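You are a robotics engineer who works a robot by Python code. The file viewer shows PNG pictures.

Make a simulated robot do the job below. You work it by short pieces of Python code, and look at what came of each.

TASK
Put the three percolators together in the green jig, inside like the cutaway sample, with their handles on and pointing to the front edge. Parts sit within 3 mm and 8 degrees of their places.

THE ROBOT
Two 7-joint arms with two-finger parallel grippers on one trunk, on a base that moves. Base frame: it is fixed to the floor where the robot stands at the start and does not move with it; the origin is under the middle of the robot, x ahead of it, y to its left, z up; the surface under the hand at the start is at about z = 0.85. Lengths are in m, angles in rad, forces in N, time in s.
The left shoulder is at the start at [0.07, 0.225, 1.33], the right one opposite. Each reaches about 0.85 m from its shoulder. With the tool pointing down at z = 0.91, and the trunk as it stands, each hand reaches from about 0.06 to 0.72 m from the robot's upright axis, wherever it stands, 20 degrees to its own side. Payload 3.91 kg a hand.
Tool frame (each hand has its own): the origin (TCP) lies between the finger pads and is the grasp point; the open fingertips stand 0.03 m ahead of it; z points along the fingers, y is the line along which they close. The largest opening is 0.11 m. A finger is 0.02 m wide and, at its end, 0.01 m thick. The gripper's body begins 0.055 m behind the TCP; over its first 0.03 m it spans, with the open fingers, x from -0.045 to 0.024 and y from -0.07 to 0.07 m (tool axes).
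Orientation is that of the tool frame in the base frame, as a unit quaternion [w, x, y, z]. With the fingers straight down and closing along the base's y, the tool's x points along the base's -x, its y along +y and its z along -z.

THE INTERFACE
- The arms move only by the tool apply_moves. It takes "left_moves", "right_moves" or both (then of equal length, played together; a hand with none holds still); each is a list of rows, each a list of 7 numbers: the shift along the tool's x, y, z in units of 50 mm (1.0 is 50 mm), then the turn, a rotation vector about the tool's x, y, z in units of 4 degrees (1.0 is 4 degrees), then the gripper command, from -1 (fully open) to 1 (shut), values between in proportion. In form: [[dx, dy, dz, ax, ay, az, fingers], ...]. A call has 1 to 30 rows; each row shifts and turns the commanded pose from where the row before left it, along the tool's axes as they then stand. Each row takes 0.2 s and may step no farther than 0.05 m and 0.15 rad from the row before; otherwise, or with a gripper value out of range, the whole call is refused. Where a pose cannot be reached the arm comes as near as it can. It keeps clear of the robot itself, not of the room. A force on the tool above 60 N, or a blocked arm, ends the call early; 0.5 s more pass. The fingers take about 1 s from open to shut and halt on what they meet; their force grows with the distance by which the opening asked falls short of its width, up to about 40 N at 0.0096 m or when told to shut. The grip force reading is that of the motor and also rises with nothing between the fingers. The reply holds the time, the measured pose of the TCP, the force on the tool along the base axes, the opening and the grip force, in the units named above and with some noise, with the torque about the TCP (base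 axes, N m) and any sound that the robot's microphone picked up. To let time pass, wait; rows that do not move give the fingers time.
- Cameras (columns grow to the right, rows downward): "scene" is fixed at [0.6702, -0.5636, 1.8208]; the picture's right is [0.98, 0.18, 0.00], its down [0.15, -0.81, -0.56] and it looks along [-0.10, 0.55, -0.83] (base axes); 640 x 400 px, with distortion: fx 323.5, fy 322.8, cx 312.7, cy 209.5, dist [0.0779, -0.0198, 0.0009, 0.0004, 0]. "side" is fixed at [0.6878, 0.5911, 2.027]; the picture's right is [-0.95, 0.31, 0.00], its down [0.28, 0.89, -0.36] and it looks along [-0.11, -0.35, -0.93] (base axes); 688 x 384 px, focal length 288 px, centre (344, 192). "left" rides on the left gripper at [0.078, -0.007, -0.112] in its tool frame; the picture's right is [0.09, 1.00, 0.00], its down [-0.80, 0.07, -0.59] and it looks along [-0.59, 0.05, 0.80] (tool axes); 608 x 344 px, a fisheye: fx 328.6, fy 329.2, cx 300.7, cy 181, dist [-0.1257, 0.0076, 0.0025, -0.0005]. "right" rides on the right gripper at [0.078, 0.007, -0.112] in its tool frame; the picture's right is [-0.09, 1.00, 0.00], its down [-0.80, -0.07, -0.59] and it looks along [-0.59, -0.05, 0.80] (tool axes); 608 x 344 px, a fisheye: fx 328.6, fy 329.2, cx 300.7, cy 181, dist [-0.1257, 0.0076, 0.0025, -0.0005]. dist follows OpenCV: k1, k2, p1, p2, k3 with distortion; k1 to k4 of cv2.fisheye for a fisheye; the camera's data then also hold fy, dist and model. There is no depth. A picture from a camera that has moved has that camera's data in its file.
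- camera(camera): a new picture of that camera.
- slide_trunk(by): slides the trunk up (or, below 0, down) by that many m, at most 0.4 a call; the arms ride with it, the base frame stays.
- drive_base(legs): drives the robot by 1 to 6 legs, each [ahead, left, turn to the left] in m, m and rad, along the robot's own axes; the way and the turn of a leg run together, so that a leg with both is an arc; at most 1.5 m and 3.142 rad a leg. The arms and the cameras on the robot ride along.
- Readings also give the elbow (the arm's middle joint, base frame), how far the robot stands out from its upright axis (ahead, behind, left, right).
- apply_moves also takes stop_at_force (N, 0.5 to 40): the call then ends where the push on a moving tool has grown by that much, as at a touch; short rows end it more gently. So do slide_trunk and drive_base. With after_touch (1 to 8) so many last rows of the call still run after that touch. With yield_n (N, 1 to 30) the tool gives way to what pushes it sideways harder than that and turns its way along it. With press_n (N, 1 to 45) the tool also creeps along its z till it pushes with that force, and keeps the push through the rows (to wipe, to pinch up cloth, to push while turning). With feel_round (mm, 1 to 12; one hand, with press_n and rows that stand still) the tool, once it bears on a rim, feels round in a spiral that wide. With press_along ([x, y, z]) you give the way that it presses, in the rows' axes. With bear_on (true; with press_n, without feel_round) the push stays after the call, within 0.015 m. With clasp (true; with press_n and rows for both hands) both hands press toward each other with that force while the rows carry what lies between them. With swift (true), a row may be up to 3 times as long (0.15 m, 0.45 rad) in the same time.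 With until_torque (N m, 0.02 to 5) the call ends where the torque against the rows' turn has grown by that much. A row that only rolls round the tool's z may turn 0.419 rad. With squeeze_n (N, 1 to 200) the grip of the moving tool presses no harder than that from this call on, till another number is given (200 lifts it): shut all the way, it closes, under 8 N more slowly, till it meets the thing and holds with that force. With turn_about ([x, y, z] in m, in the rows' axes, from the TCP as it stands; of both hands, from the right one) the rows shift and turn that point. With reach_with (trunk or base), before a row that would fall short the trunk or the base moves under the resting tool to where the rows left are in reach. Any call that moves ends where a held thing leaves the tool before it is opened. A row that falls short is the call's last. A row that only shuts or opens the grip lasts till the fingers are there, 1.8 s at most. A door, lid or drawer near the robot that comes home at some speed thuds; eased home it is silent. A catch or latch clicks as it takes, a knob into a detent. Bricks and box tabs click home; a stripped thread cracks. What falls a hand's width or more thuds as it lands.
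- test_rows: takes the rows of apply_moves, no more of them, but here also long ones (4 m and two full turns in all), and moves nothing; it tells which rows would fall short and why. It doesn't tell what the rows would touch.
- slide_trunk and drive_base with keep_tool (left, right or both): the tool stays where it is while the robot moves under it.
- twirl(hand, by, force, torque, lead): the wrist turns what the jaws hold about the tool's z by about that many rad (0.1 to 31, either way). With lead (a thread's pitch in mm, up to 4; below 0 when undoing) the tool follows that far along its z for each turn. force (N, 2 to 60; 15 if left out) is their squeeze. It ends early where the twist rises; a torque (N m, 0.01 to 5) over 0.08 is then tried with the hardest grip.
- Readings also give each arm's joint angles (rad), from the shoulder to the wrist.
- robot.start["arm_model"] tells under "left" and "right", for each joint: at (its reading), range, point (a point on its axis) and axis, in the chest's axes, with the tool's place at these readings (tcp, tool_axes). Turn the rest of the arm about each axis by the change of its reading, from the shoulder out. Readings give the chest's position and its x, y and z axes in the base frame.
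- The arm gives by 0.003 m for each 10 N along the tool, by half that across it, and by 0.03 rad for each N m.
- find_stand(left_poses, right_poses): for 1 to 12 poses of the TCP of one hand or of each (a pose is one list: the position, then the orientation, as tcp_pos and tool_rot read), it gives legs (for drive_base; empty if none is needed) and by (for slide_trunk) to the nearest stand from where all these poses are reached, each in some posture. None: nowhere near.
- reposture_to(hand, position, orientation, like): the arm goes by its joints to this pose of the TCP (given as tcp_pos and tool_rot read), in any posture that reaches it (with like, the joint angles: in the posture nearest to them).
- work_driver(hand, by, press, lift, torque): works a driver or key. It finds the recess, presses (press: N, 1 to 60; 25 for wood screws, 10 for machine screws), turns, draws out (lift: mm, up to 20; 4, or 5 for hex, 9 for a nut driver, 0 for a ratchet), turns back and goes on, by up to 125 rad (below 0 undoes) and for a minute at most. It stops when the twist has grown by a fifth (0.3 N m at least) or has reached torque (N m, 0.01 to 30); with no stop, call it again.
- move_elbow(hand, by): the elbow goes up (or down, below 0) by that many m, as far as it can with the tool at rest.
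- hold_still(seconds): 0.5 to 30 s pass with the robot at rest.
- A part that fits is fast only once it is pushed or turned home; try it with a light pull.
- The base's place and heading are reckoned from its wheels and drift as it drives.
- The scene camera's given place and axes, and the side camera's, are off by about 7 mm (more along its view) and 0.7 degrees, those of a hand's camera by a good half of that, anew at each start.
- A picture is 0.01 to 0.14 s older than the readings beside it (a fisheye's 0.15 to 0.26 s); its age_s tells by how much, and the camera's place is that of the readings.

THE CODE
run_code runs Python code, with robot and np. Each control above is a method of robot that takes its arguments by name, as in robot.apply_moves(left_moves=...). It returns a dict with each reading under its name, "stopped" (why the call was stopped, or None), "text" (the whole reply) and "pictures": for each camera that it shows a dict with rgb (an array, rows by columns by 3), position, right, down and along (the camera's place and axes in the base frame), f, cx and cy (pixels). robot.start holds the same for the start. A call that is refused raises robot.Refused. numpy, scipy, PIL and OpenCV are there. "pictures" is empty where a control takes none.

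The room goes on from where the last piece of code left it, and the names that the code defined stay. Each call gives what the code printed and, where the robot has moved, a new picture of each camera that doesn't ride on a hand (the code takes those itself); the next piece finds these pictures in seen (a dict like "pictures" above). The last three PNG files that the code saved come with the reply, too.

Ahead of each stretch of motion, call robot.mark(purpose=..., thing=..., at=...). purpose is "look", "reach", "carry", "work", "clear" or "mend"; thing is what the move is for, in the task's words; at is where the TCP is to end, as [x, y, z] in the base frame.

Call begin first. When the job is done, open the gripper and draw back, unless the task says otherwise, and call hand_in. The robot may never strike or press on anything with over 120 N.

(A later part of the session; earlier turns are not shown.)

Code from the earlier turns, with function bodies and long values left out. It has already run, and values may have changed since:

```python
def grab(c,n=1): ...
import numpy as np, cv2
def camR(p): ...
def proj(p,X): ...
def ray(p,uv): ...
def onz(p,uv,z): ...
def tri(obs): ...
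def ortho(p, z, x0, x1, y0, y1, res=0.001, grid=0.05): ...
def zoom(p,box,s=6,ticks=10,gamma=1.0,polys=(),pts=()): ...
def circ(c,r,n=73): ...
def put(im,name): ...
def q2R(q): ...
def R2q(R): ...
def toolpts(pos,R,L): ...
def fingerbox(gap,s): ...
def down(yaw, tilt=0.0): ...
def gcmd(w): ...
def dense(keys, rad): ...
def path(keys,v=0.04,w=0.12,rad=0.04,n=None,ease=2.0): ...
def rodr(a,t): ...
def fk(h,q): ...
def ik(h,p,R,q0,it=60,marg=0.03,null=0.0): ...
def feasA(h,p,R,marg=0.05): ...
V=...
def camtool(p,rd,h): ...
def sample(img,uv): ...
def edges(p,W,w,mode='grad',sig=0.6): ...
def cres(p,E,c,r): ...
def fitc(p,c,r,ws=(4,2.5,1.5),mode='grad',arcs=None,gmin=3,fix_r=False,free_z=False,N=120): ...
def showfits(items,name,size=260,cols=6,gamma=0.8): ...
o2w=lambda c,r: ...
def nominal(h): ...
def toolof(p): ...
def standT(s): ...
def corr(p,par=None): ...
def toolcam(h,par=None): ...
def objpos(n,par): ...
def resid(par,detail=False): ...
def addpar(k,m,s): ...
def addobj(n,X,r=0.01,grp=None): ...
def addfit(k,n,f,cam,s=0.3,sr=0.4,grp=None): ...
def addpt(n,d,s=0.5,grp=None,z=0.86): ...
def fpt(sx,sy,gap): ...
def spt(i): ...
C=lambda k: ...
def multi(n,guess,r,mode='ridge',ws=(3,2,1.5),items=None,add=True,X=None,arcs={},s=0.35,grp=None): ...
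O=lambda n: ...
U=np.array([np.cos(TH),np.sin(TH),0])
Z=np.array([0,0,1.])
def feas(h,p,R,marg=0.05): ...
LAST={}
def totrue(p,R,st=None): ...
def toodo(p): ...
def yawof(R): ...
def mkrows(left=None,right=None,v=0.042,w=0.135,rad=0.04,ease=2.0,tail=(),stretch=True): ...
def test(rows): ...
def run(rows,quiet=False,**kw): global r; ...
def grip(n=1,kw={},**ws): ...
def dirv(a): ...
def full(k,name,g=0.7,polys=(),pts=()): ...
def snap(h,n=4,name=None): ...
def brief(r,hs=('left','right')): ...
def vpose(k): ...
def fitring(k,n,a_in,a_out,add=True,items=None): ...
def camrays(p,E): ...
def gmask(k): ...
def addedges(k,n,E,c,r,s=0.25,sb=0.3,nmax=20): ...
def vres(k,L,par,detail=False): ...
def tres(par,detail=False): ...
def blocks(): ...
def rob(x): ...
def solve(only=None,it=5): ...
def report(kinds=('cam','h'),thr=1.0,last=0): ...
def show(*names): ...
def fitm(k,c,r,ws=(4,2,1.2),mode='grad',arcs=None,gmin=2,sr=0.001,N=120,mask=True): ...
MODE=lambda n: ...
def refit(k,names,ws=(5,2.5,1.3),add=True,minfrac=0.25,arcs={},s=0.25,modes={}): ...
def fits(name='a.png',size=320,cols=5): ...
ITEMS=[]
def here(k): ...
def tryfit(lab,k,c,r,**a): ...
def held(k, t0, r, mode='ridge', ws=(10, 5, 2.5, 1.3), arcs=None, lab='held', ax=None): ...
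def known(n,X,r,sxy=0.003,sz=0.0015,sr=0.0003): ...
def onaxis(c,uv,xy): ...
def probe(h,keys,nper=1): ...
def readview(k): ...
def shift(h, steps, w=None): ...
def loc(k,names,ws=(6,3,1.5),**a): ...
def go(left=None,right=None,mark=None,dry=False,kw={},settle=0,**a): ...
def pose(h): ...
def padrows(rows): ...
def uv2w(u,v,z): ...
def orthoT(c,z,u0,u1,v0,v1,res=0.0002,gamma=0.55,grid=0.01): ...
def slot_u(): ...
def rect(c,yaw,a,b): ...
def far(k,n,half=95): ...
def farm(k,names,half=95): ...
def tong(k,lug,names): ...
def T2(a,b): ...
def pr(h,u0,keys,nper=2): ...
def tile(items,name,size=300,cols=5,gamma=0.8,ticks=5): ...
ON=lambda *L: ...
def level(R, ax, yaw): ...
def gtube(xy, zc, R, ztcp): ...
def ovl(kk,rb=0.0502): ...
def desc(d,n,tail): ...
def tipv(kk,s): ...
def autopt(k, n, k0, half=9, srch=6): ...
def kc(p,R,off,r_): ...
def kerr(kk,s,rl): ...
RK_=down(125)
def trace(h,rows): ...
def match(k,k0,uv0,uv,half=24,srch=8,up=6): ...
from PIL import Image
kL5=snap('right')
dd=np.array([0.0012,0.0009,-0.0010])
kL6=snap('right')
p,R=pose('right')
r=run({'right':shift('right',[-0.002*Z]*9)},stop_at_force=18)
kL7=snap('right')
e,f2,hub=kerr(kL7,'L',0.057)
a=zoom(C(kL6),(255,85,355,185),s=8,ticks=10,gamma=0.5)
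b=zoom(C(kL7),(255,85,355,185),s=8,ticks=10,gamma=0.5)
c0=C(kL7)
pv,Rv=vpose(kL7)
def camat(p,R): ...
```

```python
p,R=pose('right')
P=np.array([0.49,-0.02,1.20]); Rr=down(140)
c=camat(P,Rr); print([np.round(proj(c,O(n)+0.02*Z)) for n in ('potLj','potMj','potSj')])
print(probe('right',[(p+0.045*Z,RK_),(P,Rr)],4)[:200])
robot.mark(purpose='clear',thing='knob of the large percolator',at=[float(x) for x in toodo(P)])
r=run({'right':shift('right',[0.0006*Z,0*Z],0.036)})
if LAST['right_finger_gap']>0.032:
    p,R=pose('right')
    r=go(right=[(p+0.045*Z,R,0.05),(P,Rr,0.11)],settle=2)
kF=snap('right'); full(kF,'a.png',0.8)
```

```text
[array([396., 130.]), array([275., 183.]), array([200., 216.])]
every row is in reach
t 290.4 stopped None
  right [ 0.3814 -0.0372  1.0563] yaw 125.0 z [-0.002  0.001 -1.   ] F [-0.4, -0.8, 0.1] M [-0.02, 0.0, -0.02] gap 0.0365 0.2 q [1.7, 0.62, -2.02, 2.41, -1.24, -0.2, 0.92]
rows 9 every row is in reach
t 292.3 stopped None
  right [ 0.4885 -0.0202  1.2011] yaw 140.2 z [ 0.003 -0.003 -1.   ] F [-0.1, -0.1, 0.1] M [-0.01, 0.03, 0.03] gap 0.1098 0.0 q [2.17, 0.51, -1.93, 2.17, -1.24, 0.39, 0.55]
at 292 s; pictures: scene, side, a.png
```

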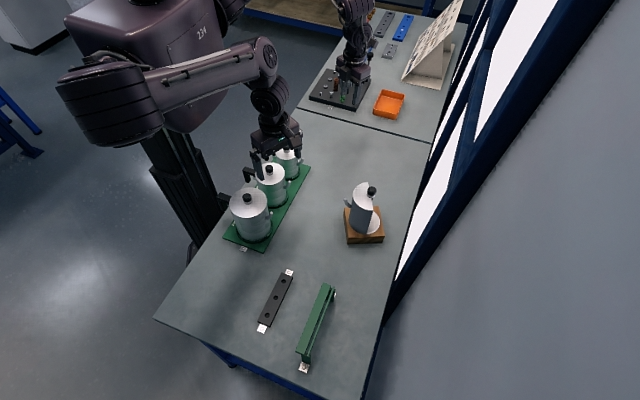

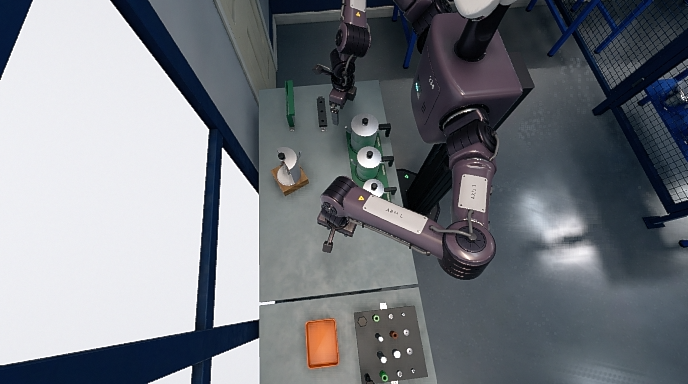

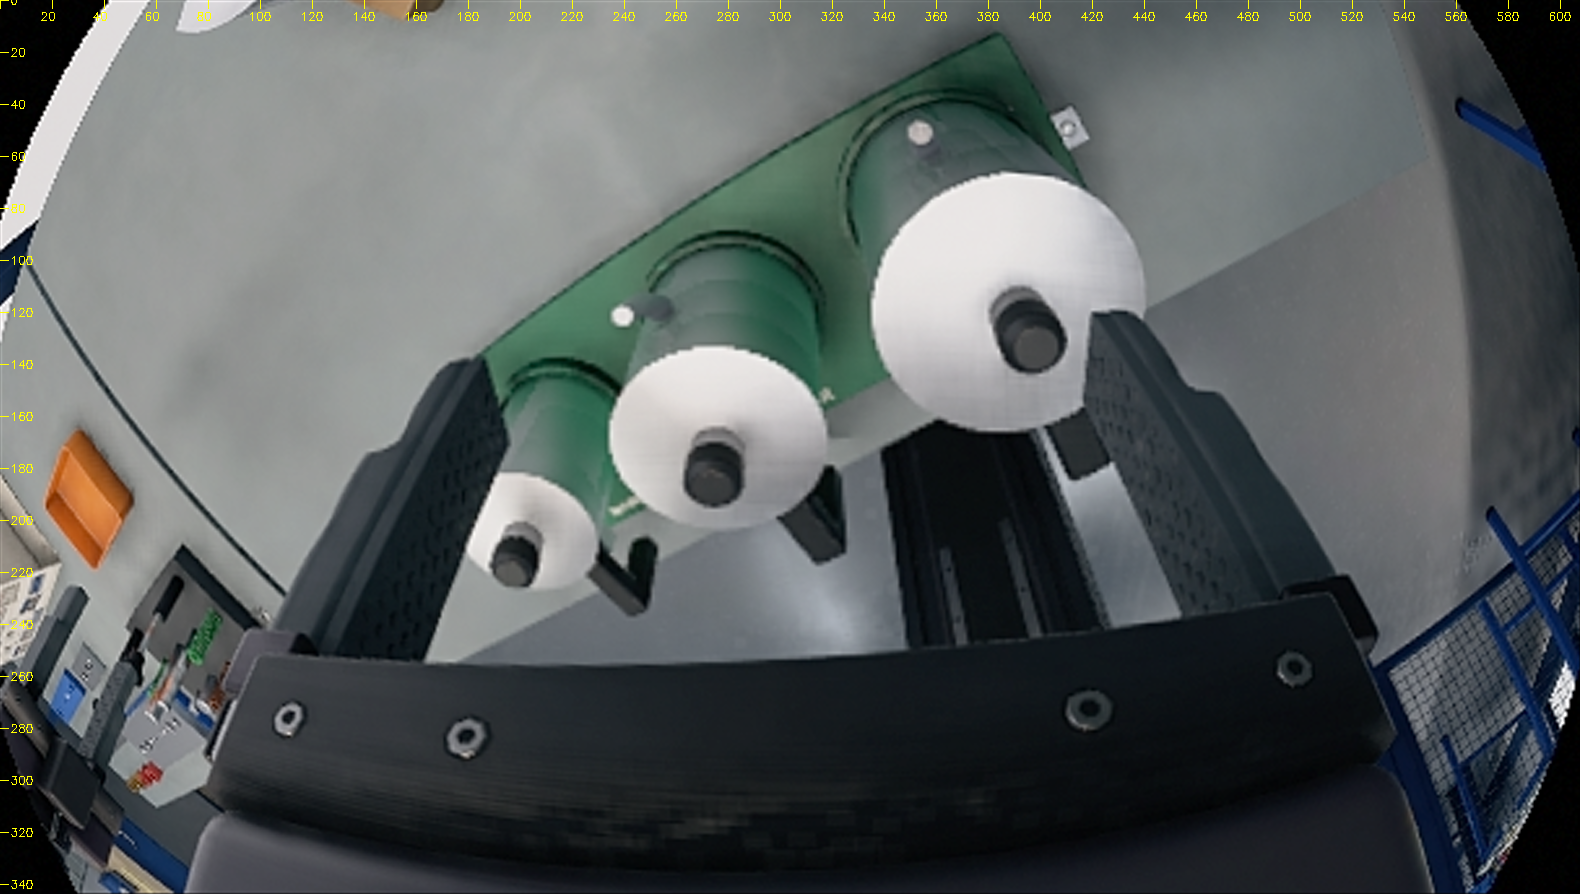

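```python
ITEMS.clear()
pv,Rv=vpose(kF); c=C(kF)
# spout tips as landmarks
from scipy import ndimage as ndi
def blob(k,uv,h=9):
    g=V[k]['rgb'].astype(float).mean(2); x,y=int(uv[0]),int(uv[1]); w=g[y-h:y+h+1,x-h:x+h+1]; m=w>(w.max()+np.median(w))/2
    lab,n=ndi.label(m); l=lab[np.unravel_index(np.argmax(w),w.shape)]; cy,cx=ndi.center_of_mass(lab==l); return np.array([x-h+cx,y-h+cy])
for n,uv in (('spL',(354,51)),('spM',(239,121))):
    b=blob(kF,uv); X=onz(c,b,O(n)[2]); print(n,b.round(1),proj(c,O(n)).round(1),np.round((X-O(n))*1000,1))
res={}
for s,rl,arcs in (('L',0.057,None),('M',None,None),('S',None,None)):
    if rl is None: rl={'M':0.049,'S':0.041}[s]
    try:
        f=held(kF,Rv.T@(O('pot%sj'%s)+0.0017*Z-pv),rl,mode='grad',ws=(4,2.5,1.3)); res[s]=f
        print(s,'lid - pot rim',np.round((f['c']-O('pot%sj'%s))*1000,1))
    except Exception as ex: print(s,ex)
polys=[circ(O('pot%sj'%s)+0.0017*Z,r_) for s,r_ in (('L',0.057),('M',0.049),('S',0.041))]
for s in 'LMS':
    o=O('pot%sj'%s); U3=np.r_[U[:2],0]
    polys.append(np.array([o-0.012*Z-U3*t for t in np.linspace(0.04,0.11,8)]))
Image.fromarray(zoom(c,(160,20,460,250),s=5,ticks=20,gamma=0.7,polys=polys)).save('a.png')
sc=robot.camera(camera='scene')['pictures']['scene']['rgb']; sd=robot.camera(camera='side')['pictures']['side']['rgb']
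A=cv2.resize(sc[95:395,150:450],None,fx=3,fy=3,interpolation=cv2.INTER_CUBIC); B=cv2.resize(sd[70:310,240:440],None,fx=3.75,fy=3.75,interpolation=cv2.INTER_CUBIC)
Image.fromarray(np.hstack([A,B])).save('b.png')
kFl=snap('left'); full(kFl,'c.png',0.8)
```

```text
spL [353.8  51. ] [352.4  52.7] [ 0.4 -2.2  0. ]
spM [239.3 121.3] [238.7 123.1] [ 0.9 -2.2  0. ]
held R160 [ 382.5  -40.9 1014.7] tool [-69.   83.7 186.1] frac 0.8 rms 0.19
L lid - pot rim [ 1.7 -1.8  2.5]
held R160 [411.5  99.  995. ] tool [-136.3  -42.4  205.5] frac 0.99 rms 0.24
M lid - pot rim [ 1.4 -3.7  2.8]
held R160 [437.6 226.5 975.6] tool [-197.8 -157.1  224.6] frac 0.58 rms 0.23
S lid - pot rim [ 1.5 -3.4  3.5]
at 292 s; pictures: a.png, b.png, c.png
```

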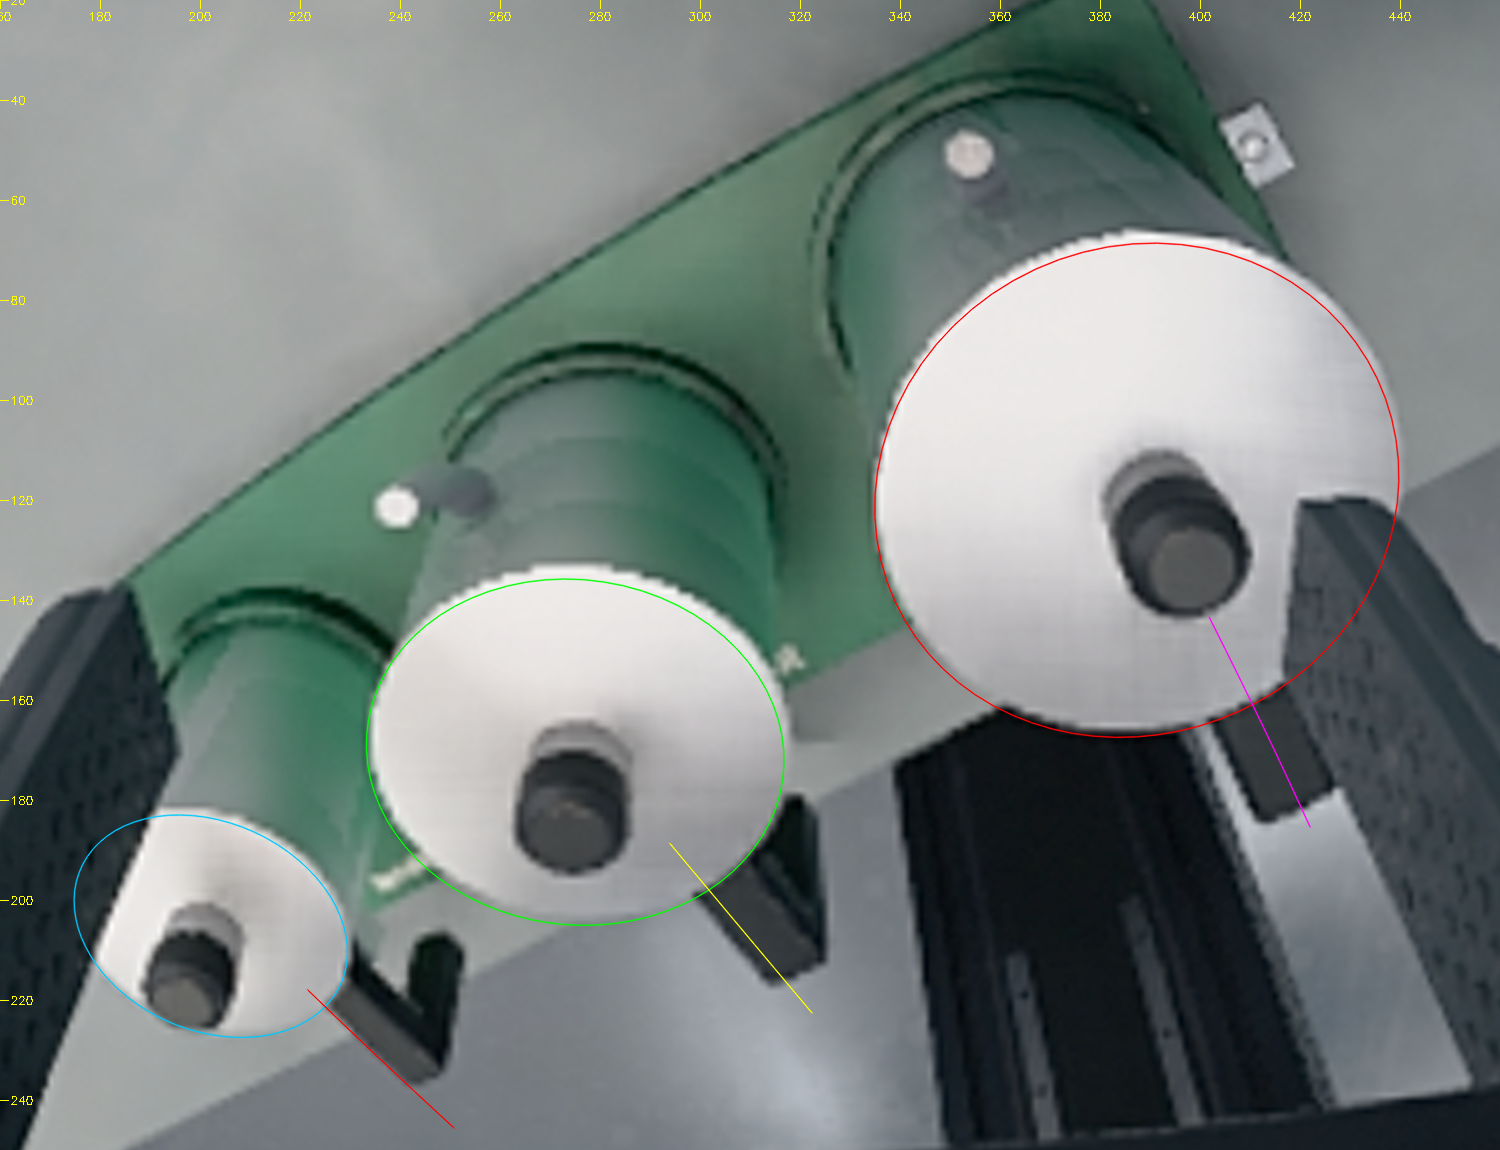

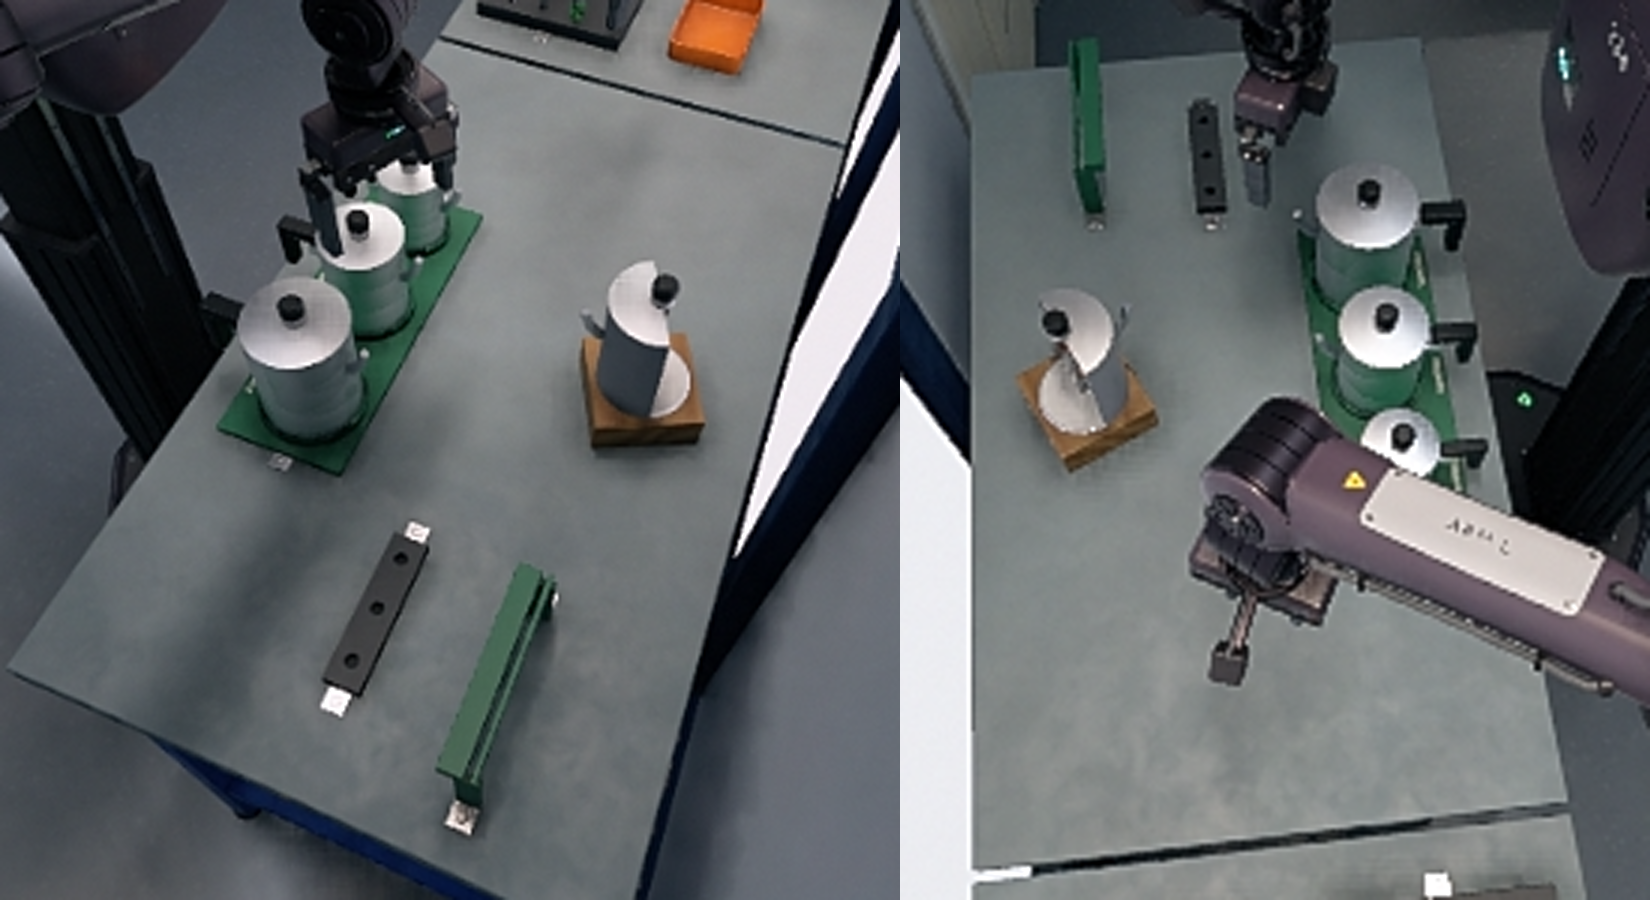

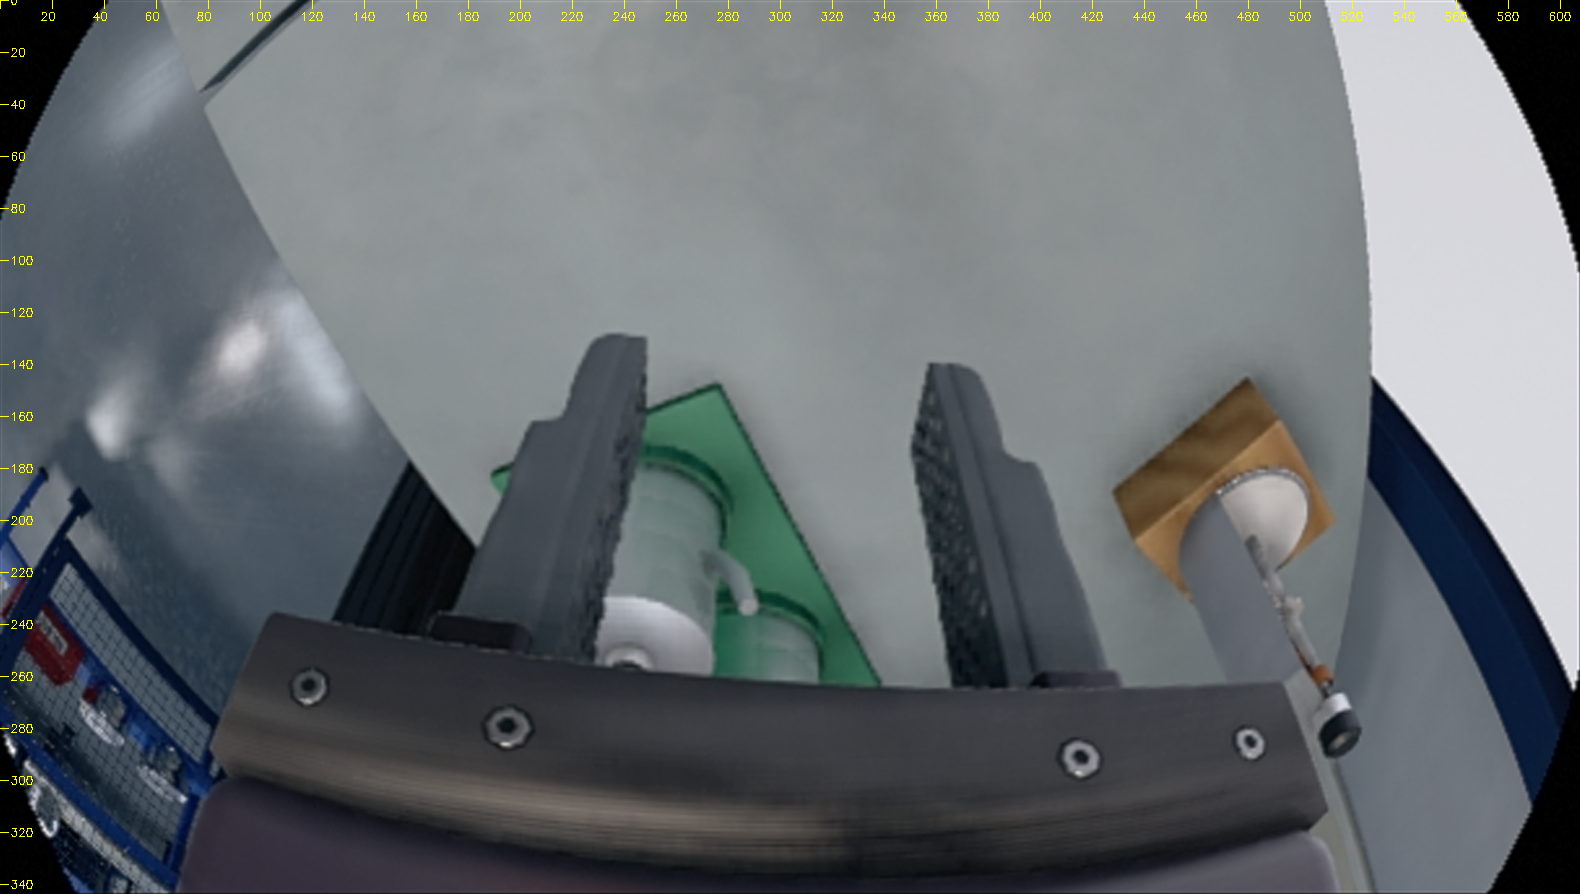

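Request:
hand_in()

```text
Handed in.
```

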